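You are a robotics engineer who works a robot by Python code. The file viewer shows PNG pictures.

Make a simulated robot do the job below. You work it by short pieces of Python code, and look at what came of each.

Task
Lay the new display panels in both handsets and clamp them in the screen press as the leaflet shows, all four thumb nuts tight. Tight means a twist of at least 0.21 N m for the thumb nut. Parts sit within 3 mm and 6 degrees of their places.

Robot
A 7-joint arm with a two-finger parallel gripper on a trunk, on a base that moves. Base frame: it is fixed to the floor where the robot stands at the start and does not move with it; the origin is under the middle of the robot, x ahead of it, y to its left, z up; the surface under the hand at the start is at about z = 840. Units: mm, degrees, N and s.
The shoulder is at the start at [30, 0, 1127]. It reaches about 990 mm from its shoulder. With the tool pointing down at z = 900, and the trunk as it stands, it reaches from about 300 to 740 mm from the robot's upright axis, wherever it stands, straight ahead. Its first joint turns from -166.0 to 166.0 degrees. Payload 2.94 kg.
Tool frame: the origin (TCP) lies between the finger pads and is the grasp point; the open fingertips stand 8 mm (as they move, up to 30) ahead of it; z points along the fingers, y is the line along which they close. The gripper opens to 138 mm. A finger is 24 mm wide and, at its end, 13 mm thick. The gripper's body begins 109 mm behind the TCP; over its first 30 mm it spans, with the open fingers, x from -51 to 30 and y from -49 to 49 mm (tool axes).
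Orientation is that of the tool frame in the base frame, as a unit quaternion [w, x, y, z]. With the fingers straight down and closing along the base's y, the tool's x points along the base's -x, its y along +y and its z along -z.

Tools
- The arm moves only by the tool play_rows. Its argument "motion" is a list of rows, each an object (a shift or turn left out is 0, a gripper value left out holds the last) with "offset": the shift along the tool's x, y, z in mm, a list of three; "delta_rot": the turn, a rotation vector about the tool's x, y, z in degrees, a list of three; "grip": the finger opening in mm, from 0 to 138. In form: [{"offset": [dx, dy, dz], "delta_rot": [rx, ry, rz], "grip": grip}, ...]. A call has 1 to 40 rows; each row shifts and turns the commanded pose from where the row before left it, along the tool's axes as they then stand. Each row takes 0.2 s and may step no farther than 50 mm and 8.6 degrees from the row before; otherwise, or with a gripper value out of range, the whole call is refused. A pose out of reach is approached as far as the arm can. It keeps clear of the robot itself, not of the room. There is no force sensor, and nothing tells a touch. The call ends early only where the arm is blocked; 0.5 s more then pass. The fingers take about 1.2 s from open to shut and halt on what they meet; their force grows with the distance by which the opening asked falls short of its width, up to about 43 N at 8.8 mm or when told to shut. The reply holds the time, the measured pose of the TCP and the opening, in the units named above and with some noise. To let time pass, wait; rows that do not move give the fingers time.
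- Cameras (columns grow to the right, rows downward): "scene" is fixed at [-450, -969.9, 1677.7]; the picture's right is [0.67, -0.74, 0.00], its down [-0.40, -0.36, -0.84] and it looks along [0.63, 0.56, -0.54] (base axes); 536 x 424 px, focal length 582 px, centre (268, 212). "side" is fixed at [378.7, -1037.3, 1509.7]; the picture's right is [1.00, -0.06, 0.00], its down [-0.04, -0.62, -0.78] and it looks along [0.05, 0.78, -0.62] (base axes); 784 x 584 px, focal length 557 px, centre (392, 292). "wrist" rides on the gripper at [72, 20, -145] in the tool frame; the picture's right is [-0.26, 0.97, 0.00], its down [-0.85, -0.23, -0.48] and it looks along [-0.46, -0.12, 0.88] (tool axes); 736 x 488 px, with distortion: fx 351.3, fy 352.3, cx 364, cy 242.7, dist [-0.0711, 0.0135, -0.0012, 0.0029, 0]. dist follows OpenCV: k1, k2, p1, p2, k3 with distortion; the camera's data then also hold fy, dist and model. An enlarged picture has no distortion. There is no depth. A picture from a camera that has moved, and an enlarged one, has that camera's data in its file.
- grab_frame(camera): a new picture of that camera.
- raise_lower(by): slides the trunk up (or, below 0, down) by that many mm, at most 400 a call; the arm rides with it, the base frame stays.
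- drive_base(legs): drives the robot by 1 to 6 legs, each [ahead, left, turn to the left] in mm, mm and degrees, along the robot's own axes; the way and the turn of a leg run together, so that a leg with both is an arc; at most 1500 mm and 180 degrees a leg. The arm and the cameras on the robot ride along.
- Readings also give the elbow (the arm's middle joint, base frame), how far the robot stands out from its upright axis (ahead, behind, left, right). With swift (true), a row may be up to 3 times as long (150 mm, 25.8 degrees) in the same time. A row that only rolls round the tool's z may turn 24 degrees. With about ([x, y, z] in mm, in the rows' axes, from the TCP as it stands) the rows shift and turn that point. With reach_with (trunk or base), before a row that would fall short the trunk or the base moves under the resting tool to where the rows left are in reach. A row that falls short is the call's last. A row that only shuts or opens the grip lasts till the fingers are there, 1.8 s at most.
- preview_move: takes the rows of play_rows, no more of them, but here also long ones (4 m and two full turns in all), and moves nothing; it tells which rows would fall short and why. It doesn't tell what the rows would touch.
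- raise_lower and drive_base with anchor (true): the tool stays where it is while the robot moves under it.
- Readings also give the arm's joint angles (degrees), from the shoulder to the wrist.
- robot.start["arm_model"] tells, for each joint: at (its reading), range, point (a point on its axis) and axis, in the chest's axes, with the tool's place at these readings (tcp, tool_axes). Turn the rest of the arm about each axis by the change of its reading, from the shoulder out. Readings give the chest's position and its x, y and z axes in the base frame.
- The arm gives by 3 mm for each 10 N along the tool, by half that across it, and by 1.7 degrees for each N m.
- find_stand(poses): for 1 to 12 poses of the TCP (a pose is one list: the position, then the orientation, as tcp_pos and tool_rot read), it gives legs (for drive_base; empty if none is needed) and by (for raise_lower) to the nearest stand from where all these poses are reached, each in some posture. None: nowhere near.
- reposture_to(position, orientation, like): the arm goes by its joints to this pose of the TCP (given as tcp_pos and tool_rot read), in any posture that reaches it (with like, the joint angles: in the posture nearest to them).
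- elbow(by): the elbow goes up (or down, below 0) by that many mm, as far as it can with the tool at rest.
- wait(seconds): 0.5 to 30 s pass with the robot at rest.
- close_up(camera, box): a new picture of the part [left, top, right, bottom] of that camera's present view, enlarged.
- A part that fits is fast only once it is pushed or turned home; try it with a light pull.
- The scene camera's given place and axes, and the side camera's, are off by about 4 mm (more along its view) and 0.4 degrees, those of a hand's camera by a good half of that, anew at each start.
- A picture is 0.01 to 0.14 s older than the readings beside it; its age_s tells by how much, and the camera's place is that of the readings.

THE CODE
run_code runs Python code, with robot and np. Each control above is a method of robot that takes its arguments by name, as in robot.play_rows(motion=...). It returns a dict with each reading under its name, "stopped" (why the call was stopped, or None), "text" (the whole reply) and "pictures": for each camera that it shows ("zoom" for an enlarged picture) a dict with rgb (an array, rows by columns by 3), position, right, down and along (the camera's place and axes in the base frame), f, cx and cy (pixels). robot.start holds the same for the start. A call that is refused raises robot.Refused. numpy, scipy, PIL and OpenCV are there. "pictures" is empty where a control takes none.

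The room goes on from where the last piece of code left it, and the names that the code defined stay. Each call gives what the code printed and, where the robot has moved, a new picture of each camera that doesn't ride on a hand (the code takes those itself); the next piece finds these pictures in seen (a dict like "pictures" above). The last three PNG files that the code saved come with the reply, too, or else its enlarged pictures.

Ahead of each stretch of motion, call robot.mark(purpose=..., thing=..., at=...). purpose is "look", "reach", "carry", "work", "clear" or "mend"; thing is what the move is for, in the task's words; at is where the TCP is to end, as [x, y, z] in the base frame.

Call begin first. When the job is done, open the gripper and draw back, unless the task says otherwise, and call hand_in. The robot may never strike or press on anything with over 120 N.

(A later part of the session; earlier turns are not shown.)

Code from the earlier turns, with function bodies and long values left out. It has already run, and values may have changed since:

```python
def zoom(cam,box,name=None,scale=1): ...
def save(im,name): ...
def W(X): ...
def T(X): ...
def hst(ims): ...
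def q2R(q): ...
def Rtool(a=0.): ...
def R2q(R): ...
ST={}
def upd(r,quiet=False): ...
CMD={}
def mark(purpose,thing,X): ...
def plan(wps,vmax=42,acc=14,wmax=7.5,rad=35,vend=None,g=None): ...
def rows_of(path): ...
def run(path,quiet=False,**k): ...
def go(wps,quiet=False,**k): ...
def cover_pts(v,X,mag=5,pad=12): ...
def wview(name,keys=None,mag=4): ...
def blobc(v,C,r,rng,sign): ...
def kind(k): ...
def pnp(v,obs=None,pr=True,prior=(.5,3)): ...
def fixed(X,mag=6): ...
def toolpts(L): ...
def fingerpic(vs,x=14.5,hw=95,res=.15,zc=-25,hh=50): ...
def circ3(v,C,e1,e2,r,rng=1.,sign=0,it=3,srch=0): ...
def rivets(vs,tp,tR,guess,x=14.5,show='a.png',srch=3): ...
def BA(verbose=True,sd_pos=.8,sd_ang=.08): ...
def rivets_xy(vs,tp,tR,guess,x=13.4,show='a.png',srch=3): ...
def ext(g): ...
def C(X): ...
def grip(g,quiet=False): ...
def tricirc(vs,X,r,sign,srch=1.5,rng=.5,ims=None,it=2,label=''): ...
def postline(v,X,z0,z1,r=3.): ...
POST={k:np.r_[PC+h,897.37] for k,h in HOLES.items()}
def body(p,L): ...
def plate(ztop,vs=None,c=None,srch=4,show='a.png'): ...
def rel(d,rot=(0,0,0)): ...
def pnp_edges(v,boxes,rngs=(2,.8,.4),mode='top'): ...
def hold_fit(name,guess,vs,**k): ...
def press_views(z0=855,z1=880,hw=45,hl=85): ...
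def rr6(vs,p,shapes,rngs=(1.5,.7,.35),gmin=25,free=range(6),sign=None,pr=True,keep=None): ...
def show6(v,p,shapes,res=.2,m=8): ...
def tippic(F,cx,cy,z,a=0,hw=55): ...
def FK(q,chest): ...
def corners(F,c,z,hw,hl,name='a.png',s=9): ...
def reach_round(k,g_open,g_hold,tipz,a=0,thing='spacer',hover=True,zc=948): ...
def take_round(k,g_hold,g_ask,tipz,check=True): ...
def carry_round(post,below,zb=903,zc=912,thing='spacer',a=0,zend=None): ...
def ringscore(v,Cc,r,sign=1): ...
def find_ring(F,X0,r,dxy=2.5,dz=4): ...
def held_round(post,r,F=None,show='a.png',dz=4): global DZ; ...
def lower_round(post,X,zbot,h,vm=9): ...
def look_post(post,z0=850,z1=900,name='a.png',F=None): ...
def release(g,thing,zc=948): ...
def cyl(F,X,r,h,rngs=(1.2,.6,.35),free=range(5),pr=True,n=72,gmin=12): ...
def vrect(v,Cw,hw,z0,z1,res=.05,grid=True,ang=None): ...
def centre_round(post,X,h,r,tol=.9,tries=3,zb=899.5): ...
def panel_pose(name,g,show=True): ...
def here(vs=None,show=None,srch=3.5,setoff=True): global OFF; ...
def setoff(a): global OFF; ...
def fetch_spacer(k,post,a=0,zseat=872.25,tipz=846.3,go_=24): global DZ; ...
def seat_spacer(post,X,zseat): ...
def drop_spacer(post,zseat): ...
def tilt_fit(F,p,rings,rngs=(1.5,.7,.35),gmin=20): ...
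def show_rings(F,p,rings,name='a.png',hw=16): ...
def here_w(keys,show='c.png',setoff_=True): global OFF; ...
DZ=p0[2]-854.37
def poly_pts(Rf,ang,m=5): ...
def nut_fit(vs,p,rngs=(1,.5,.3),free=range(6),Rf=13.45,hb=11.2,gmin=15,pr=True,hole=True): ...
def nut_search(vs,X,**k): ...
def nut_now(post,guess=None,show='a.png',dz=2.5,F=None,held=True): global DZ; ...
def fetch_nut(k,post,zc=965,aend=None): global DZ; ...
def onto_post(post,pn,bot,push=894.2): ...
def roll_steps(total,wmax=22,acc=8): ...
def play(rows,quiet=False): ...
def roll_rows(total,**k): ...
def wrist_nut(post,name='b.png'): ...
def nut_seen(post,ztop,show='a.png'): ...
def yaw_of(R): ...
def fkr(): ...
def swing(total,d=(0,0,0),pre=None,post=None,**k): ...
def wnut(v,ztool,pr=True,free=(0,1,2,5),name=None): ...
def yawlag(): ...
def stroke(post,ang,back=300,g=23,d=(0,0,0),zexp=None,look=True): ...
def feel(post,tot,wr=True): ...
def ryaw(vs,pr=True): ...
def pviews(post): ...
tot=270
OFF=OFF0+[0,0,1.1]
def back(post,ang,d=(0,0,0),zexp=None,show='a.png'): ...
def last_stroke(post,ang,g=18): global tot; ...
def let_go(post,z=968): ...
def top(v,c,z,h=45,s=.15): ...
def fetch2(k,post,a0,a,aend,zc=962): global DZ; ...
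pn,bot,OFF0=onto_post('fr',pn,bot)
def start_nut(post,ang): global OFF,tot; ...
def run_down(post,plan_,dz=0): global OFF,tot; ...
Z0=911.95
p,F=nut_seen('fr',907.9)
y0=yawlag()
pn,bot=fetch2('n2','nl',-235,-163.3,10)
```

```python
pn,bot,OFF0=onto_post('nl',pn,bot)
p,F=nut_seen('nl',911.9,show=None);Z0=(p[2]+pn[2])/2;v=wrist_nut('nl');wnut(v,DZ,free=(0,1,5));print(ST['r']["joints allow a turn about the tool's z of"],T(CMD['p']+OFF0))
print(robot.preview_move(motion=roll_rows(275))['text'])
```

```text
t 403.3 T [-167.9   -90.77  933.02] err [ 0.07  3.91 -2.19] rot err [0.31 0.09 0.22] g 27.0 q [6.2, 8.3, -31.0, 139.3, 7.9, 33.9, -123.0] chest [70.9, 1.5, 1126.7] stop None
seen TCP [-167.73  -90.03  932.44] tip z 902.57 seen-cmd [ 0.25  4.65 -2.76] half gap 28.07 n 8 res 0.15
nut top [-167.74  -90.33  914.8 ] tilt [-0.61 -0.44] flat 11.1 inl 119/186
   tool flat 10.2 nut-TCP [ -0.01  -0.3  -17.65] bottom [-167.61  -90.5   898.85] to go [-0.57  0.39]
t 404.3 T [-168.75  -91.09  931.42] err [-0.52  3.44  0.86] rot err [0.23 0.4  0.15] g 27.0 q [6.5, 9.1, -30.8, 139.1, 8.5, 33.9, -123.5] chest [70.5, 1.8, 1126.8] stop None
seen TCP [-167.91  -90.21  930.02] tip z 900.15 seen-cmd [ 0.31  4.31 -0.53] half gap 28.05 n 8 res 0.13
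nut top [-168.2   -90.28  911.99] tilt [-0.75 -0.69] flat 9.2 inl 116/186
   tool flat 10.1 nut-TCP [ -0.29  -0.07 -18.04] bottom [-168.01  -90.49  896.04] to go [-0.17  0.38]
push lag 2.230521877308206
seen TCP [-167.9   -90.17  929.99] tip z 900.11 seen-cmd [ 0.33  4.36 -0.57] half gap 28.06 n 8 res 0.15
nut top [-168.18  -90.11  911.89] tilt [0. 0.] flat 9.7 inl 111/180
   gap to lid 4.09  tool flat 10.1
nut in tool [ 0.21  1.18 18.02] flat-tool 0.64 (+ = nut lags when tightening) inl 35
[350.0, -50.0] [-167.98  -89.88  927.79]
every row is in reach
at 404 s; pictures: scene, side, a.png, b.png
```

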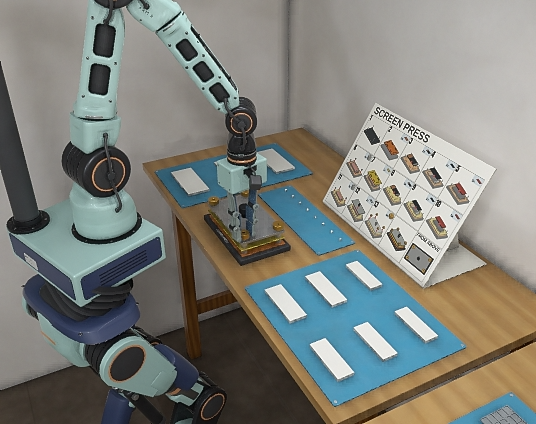

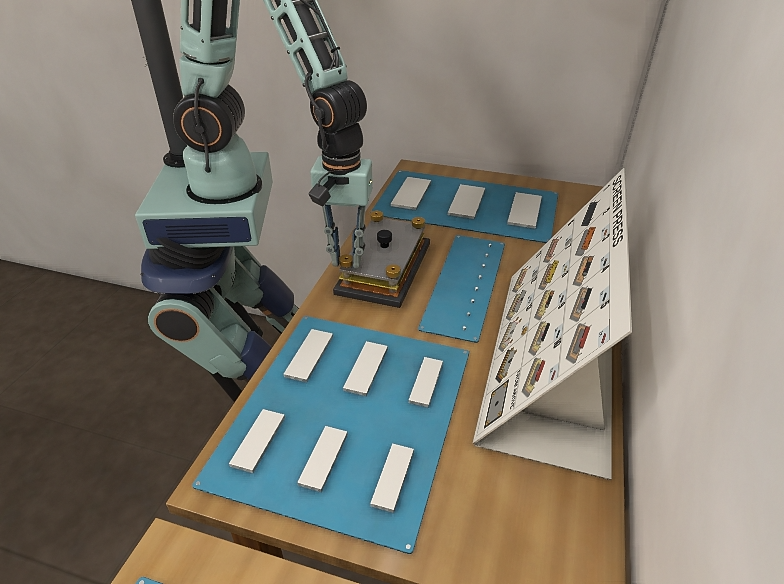

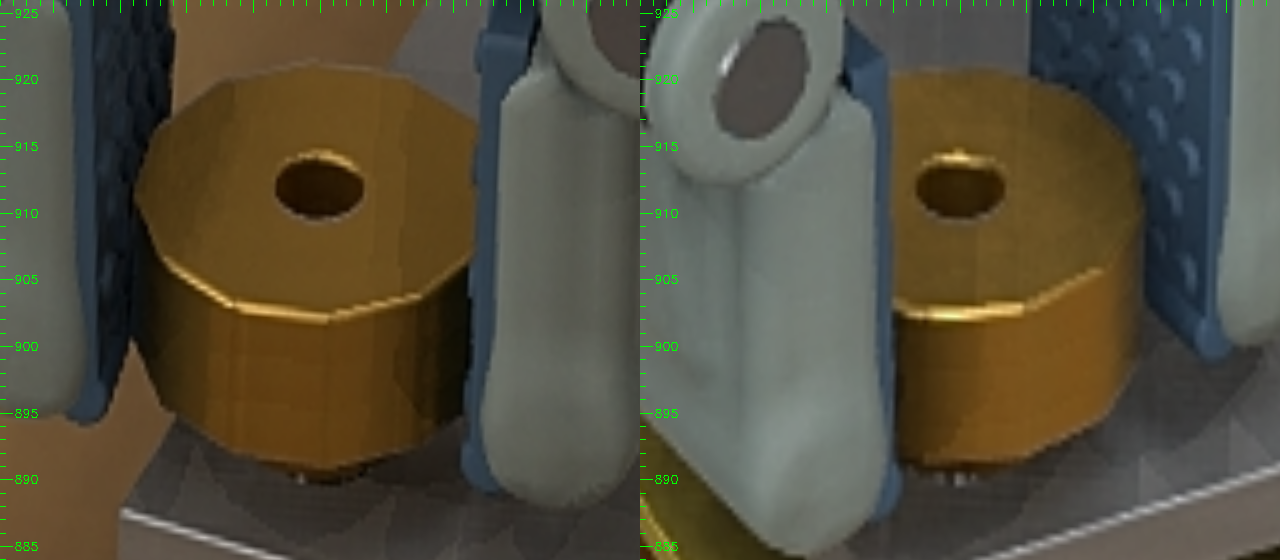

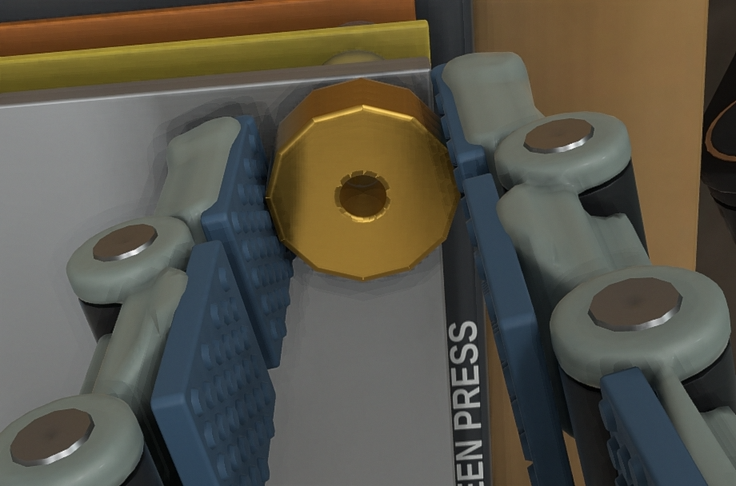

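```python
start_nut('nl',275)
run_down('nl',[(300,300),(300,300),(300,300)],dz=-2.0)
```

```text
t 407.9 T [-168.86  -90.49  930.11] err [-0.64  4.03 -0.44] rot err [ 0.05 -0.22  0.1 ] g 27.0 q [-37.2, 40.8, -86.7, 139.8, 55.1, 53.0, 106.4] chest [70.7, 1.7, 1127.0] stop None
[ 344.35 -172.87  931.13] yaw got-asked -0.07
rivets not seen 1
nut top [-168.18  -90.11  911.13] tilt [0. 0.] flat 4.6 inl 50/97
   gap to lid 3.33  tool flat 5.1
down 0.8067989632348826
nut in tool [ 1.18  0.42 18.04] flat-tool -0.14 (+ = nut lags when tightening) inl 40
t 412.1 T [-168.84  -90.27  927.81] err [-0.61  4.26 -0.74] rot err [-0.18 -0.19  0.24] g 36.3 q [9.9, 8.8, -27.0, 139.9, 7.5, 32.2, -147.5] chest [71.1, 1.4, 1126.8] stop None
seen TCP [-167.34  -90.03  926.28] tip z 896.28 seen-cmd [ 0.88  4.5  -2.27] half gap 33.08 n 7 res 0.16
nut top [-168.18  -90.11  911.16] tilt [0. 0.] flat 4.8 inl 90/164
   gap to lid 3.36  tool flat 5.2
seen TCP [-167.34  -90.03  926.28] tip z 896.28 seen-cmd [ 0.88  4.5  -2.27] half gap 33.08 n 7 res 0.16
nut in tool [ 0.83  1.39 15.11] flat-tool 0.53 (+ = nut lags when tightening) inl 41
   height vs expected -0.01
t 416.3 T [-168.75  -90.23  925.31] err [-0.52  4.29 -3.24] rot err [ 0.16 -0.2  -0.26] g 27.1 q [-36.8, 41.7, -86.3, 139.8, 56.2, 53.3, 105.9] chest [71.0, 1.4, 1126.5] stop None
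total 575 yaw got-asked 0.19 [ 345.49 -173.28  927.92]
t 420.5 T [-168.64  -90.52  925.81] err [-0.41  4.01 -2.74] rot err [-0.14 -0.08  0.31] g 37.2 q [11.2, 8.9, -25.6, 139.7, 7.0, 32.3, -147.1] chest [70.9, 1.5, 1126.7] stop None
seen TCP [-167.45  -90.39  926.2 ] tip z 896.20 seen-cmd [ 0.78  4.14 -2.35] half gap 33.44 n 5 res 0.23
nut top [-168.18  -90.11  910.33] tilt [0. 0.] flat 4.7 inl 101/169
   gap to lid 2.53  tool flat 5.3
seen TCP [-167.45  -90.39  926.2 ] tip z 896.20 seen-cmd [ 0.78  4.14 -2.35] half gap 33.44 n 5 res 0.23
nut in tool [ 0.7   1.03 15.87] flat-tool -0.15 (+ = nut lags when tightening) inl 41
   height vs expected -0.01
t 424.8 T [-168.75  -90.23  925.01] err [-0.52  4.29 -3.54] rot err [ 0.08 -0.34  0.1 ] g 27.3 q [-36.8, 42.0, -86.3, 139.9, 56.6, 53.3, 105.3] chest [70.8, 1.5, 1126.9] stop None
total 875 yaw got-asked -0.11 [ 345.23 -173.38  927.54]
t 429.0 T [-167.61  -91.84  928.11] err [ 0.62  2.69 -0.44] rot err [0.18 0.19 0.31] g 37.0 q [11.5, 9.2, -25.4, 139.4, 7.5, 32.7, -147.6] chest [70.9, 1.5, 1126.6] stop None
seen TCP [-166.56  -90.64  926.06] tip z 896.07 seen-cmd [ 1.66  3.88 -2.49] half gap 33.48 n 7 res 0.19
nut top [-168.18  -90.11  909.51] tilt [0. 0.] flat 3.8 inl 99/159
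   gap to lid 1.71  tool flat 5.3
seen TCP [-166.56  -90.64  926.06] tip z 896.07 seen-cmd [ 1.66  3.88 -2.49] half gap 33.48 n 7 res 0.19
nut in tool [ 0.01  1.65 16.55] flat-tool -0.87 (+ = nut lags when tightening) inl 41
   height vs expected 0.00
t 433.4 T [-168.03  -90.71  926.91] err [ 0.19  3.81 -1.64] rot err [ 0.08 -0.34  0.1 ] g 27.2 q [-36.6, 41.3, -85.9, 140.0, 56.3, 52.7, 105.6] chest [71.2, 1.4, 1127.1] stop None
total 1175 yaw got-asked -0.02 [ 345.45 -173.29  927.22]
at 433 s; pictures: scene, side, a.png, b.png
```

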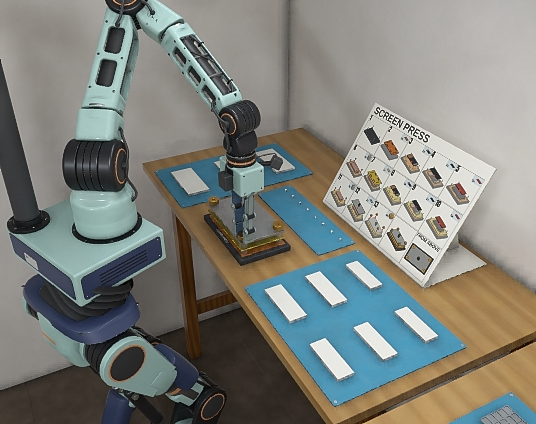

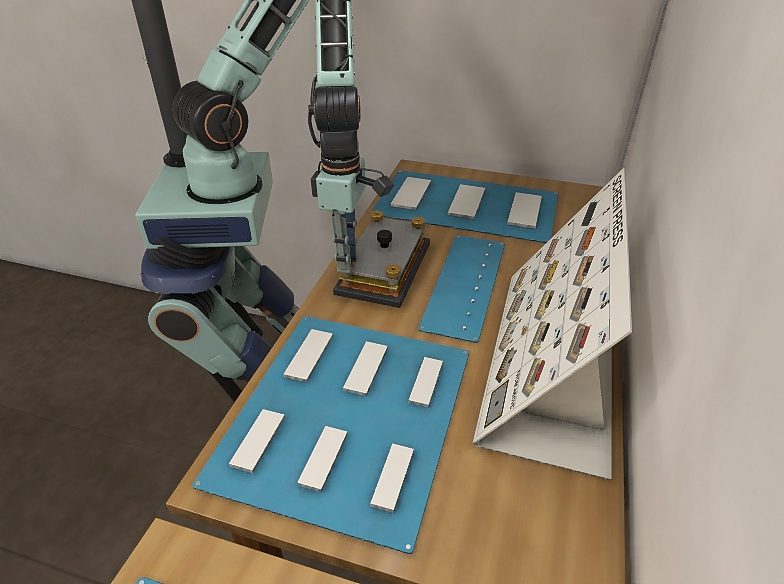

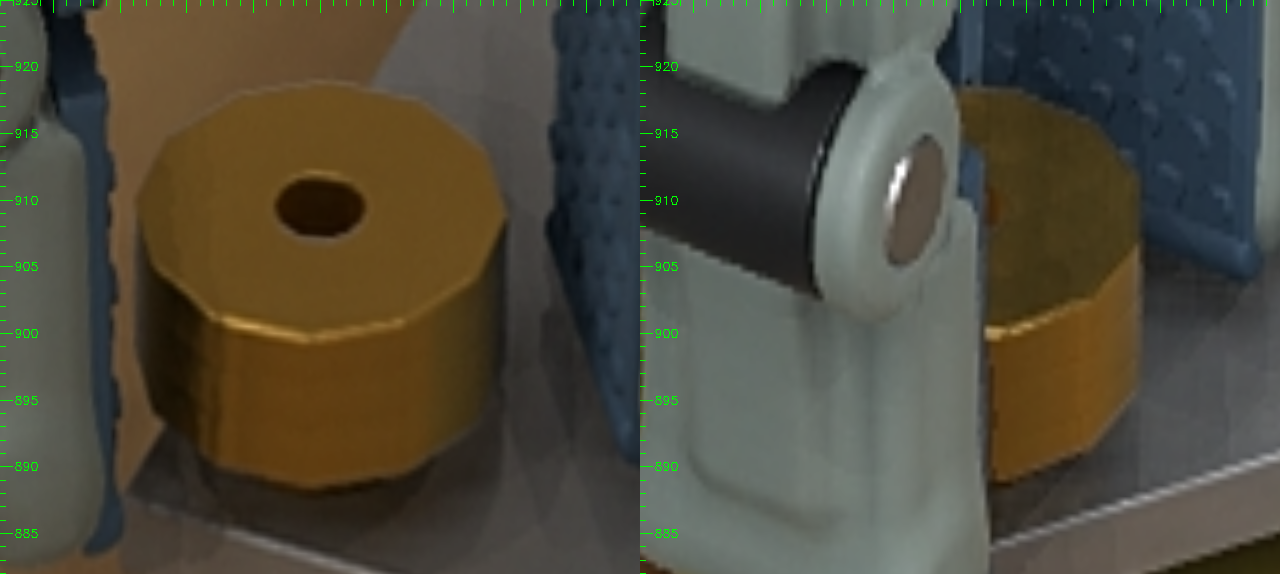

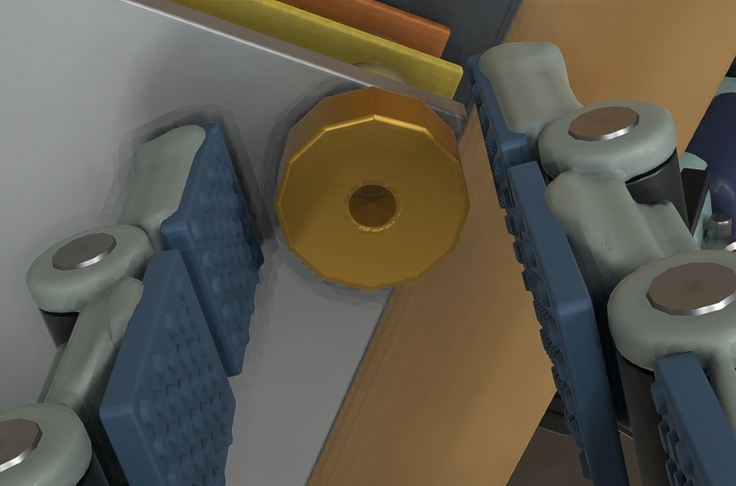

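```python
back('nl',300,(-.7,.2,0),Z0-tot/360)
last_stroke('nl',301)
p,F=nut_seen('nl',907.9)
```

```text
t 437.6 T [-169.93  -91.64  927.01] err [-1.    2.69 -1.54] rot err [ 0.19 -0.18  0.31] g 37.3 q [12.5, 8.8, -24.4, 139.9, 6.9, 32.3, -147.2] chest [70.8, 1.5, 1126.8] stop None
seen TCP [-168.58  -90.41  926.21] tip z 896.22 seen-cmd [ 0.35  3.92 -2.34] half gap 33.53 n 6 res 0.16
nut top [-168.18  -90.11  908.67] tilt [0. 0.] flat 3.6 inl 102/173
   gap to lid 0.87  tool flat 5.3
seen TCP [-168.58  -90.41  926.21] tip z 896.22 seen-cmd [ 0.35  3.92 -2.34] half gap 33.53 n 6 res 0.16
nut in tool [ 1.44  0.08 17.54] flat-tool -0.76 (+ = nut lags when tightening) inl 43
   height vs expected -0.01
t 442.5 T [-168.63  -90.83  927.21] err [ 0.3   3.49 -1.34] rot err [0.18 0.27 0.98] g 27.2 q [-36.3, 40.4, -85.3, 139.5, 54.8, 52.5, 107.1] chest [70.6, 1.6, 1126.3] stop None
turned 1476.0  yaw got-asked -0.91  q7-turn -1368.9  nut-tool 1.77  g 27.2 [-36.3  40.4 -85.3 139.5  54.8  52.5 107.1] [-0.14  0.49 19.16]
rivets not seen 1
nut top [-168.18  -90.11  907.86] tilt [0. 0.] flat 7.1 inl 51/98
   gap to lid 0.06  tool flat 5.0
at 443 s; pictures: scene, side, b.png, a.png
```

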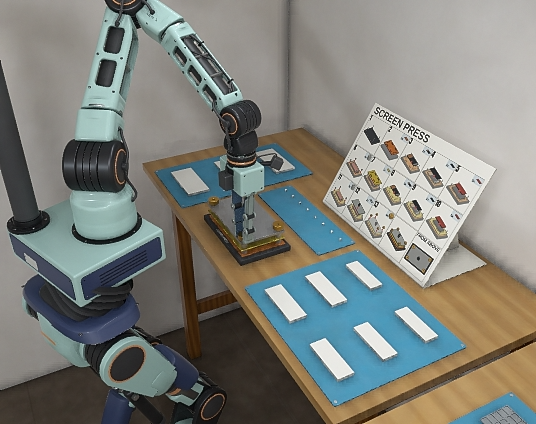

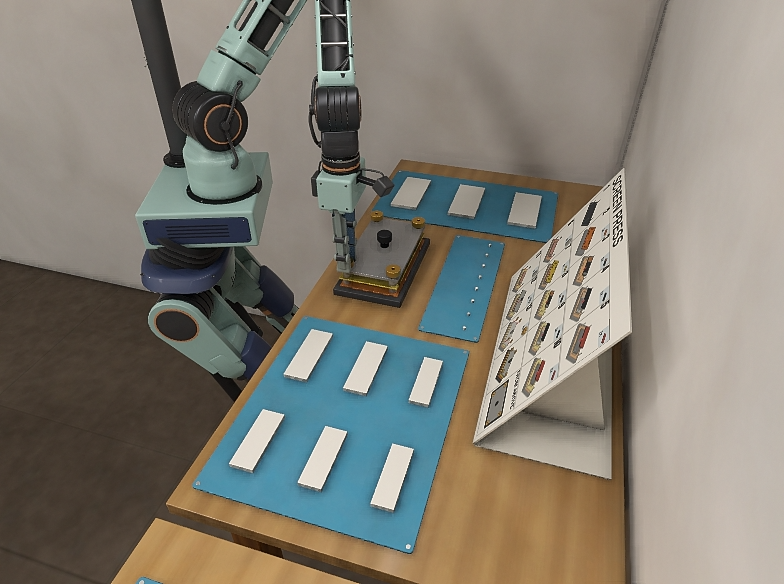

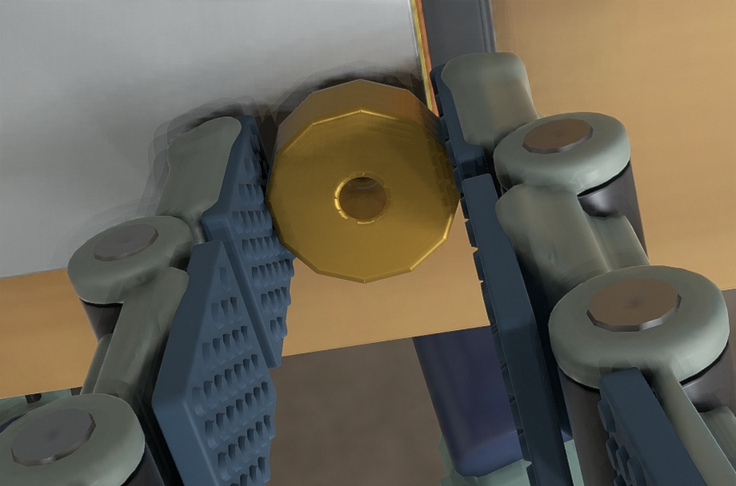

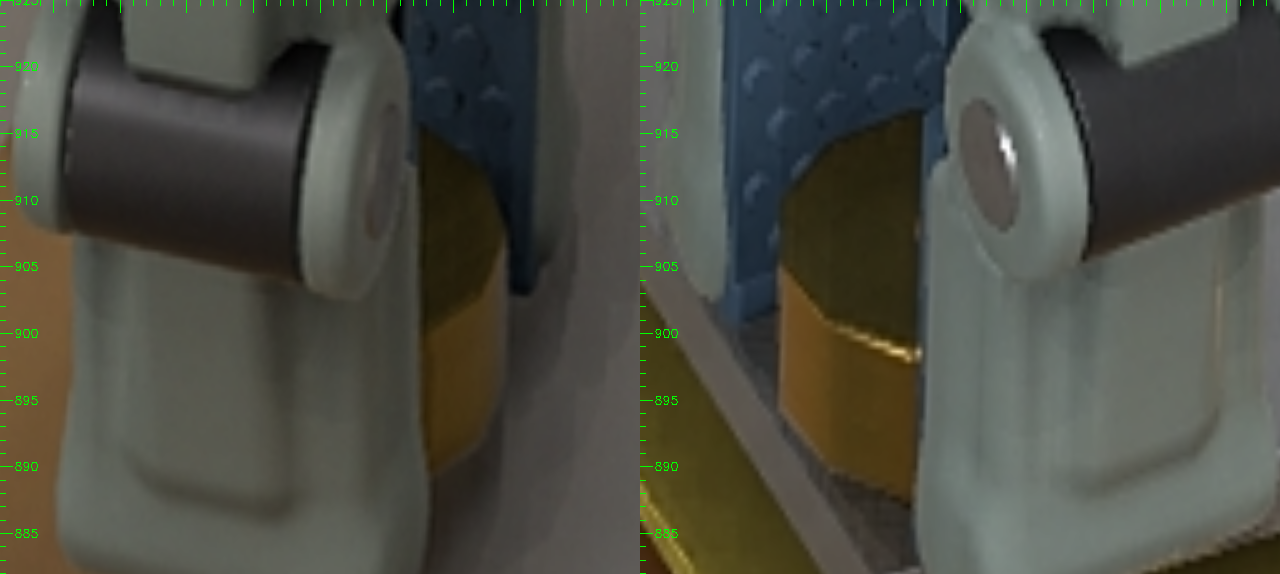

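```python
y0=yawlag();let_go('nl',1060);assert yawlag()-y0>.6
p0=T(CMD['p']+OFF);a0=yaw_of(CMD['R'])
go([(C([p0[0],p0[1],955]),),(C([p0[0],p0[1],1060]),Rtool(a0+25),70)],vmax=32,acc=10,rad=20)
ims=[]
for post in POST:
    P=POST[post];Fv=fixed(W([[P[0]+a,P[1]+b,z] for a in(-30,30) for b in(-30,30) for z in(860,915)]))
    res=[nut_fit(Fv,[P[0],P[1],907.9,0,0,a],free=[2,5],pr=False,rngs=(.6,.35)) for a in(0,6,12,18,24)];p=max(res,key=lambda r:r[1])[0]
    print(post,end=' ');nut_fit(Fv,p,rngs=(.4,.3))
    ims.append(np.vstack([np.array(vrect(v,W(P),26,862,922,.16)) for v in Fv]))
save(hst(ims),'a.png')
zoom('side',[315,195,445,315],'b.png',1);zoom('scene',[190,180,305,275],'c.png',1)
```

```text
t 443.1 T [-166.68  -92.03  927.51] err [ 2.24  2.3  -1.04] rot err [ 0.05 -0.22  0.29] g 38.1 q [-36.6, 40.4, -85.6, 139.7, 55.2, 52.0, 107.4] chest [70.9, 1.5, 1126.2] stop None
spring-back 0.60 deg = 0.35 N m [-0.3  0.  -0.3  0.2  0.4 -0.5  0.3]
t 445.0 T [-167.26  -91.07 1061.43] err [ 1.67  3.26 -0.92] rot err [-0.06 -0.15  0.21] g 70.1 q [-56.7, 34.8, -113.0, 129.3, 34.1, 69.5, 97.5] chest [70.7, 1.4, 1126.2] stop None
fl nut top [-168.17   90.12  907.91] tilt [0.24 0.07] flat 1.5 inl 124/198
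fr nut top [-75.99  90.01 907.99] tilt [0.17 0.15] flat 5.7 inl 123/198
nl nut top [-168.19  -90.05  907.8 ] tilt [-1.24 -0.12] flat 5.8 inl 151/198
nr nut top [-76.05 -90.15 907.84] tilt [-0.67 -0.53] flat 8.4 inl 140/195
at 445 s; pictures: scene, side, a.png, b.png, c.png
```

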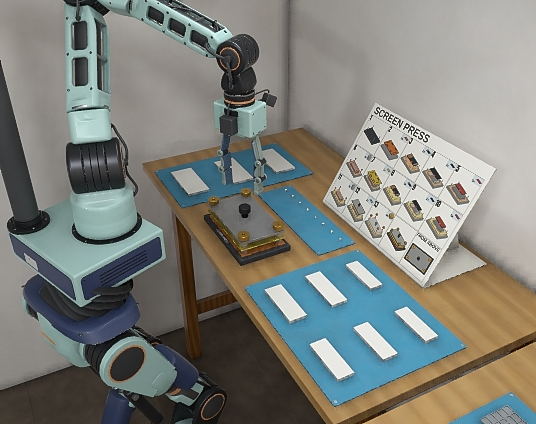

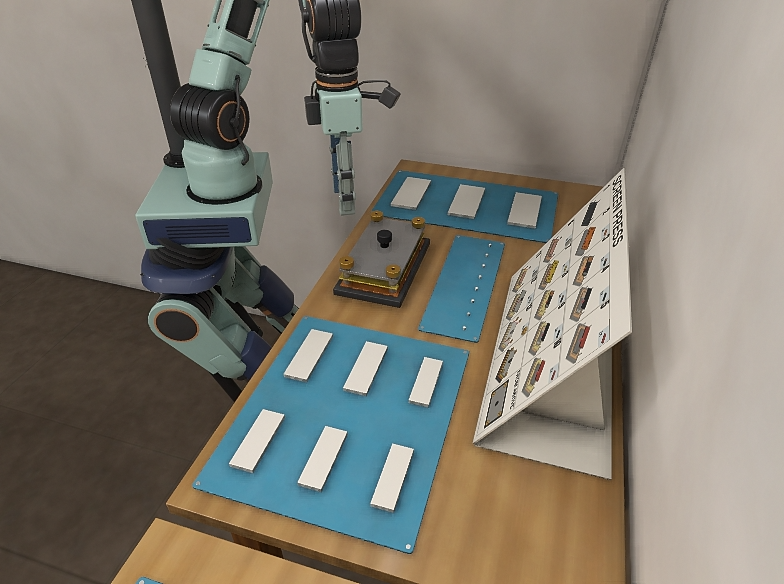

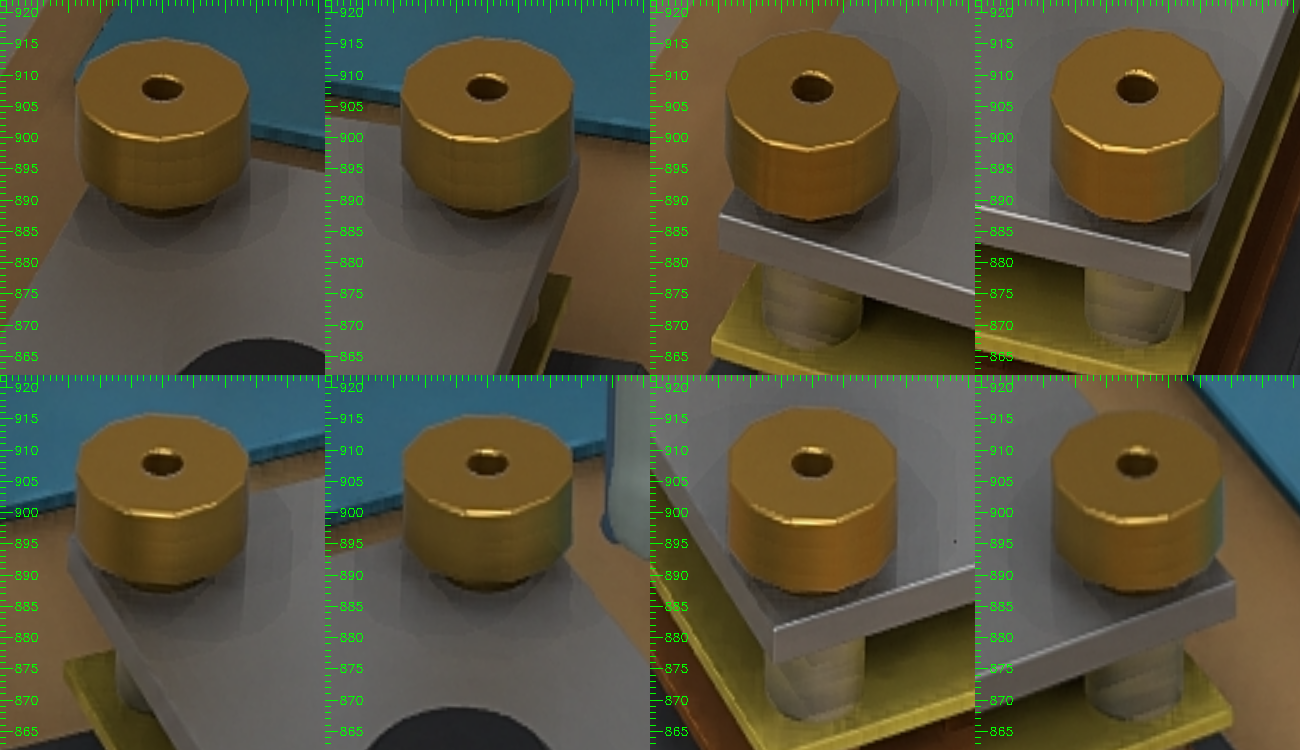

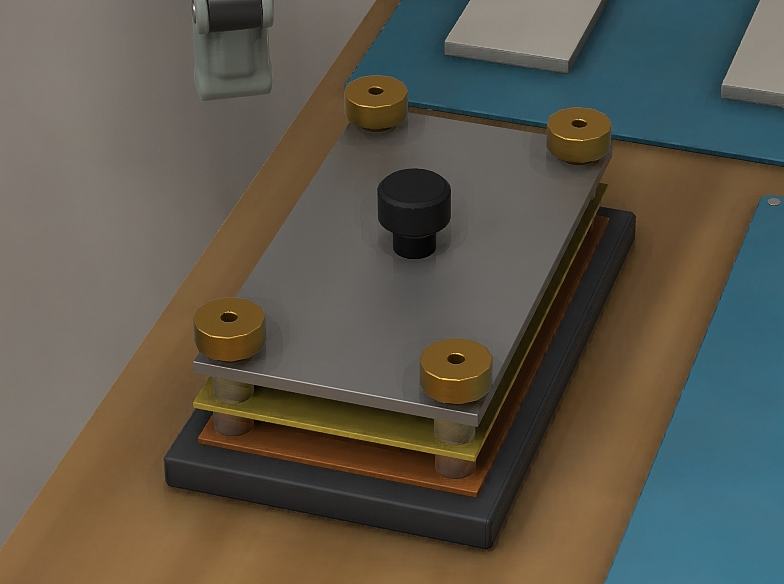

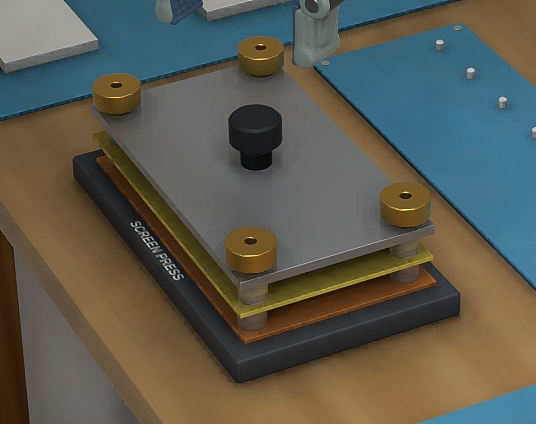

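```python
from PIL import Image
a=np.array(robot.start['pictures']['side']['rgb']);b=np.array(robot.grab_frame(camera='side')['pictures']['side']['rgb'])
Image.fromarray(np.hstack([a[130:584,140:660],b[130:584,140:660],((a.astype(int)+b)//2).astype(np.uint8)[130:584,140:660]]).astype(np.uint8)).save('a.png')
print(ST['r']['text'])
```

```text
t: 445.0
tcp_pos: [346.3, -175.3, 1062.4]
tool_rot: [0.001, 0.997, 0.075, 0.001]
grip_width: 70.1
joint angles: [-56.7, 34.8, -113.0, 129.3, 34.1, 69.5, 97.5]
elbow: [232.6, 146.3, 1431.7]
joints allow a turn about the tool's z of: [110.0, -70.0]
trunk travel left (down, up): [-347.0, 106.0]
robot x, y, heading: [72.7, 1.8, -0.1]
stands out: [374.0, 283.0, 283.0, 283.0]
chest position: [70.7, 1.4, 1126.2]
chest axes: [[1.0, 0.0, 0.0001], [0.0, 1.0, 0.0001], [-0.0001, -0.0001, 1.0]]
at 445 s; pictures: a.png
```

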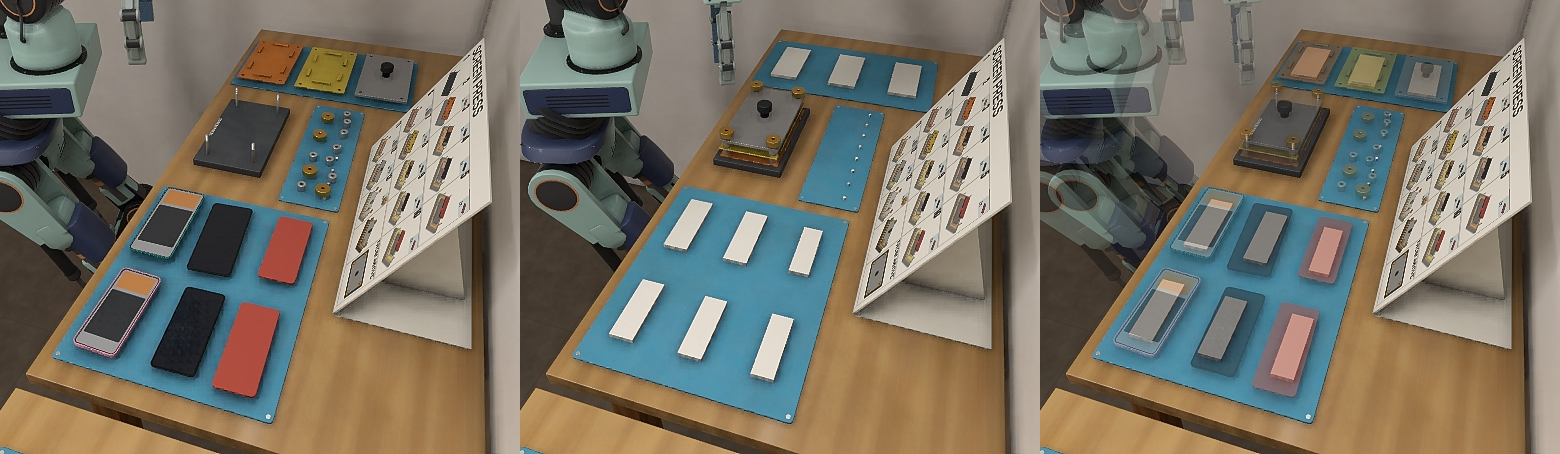

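Request:
hand_in()

```text
Handed in.
```

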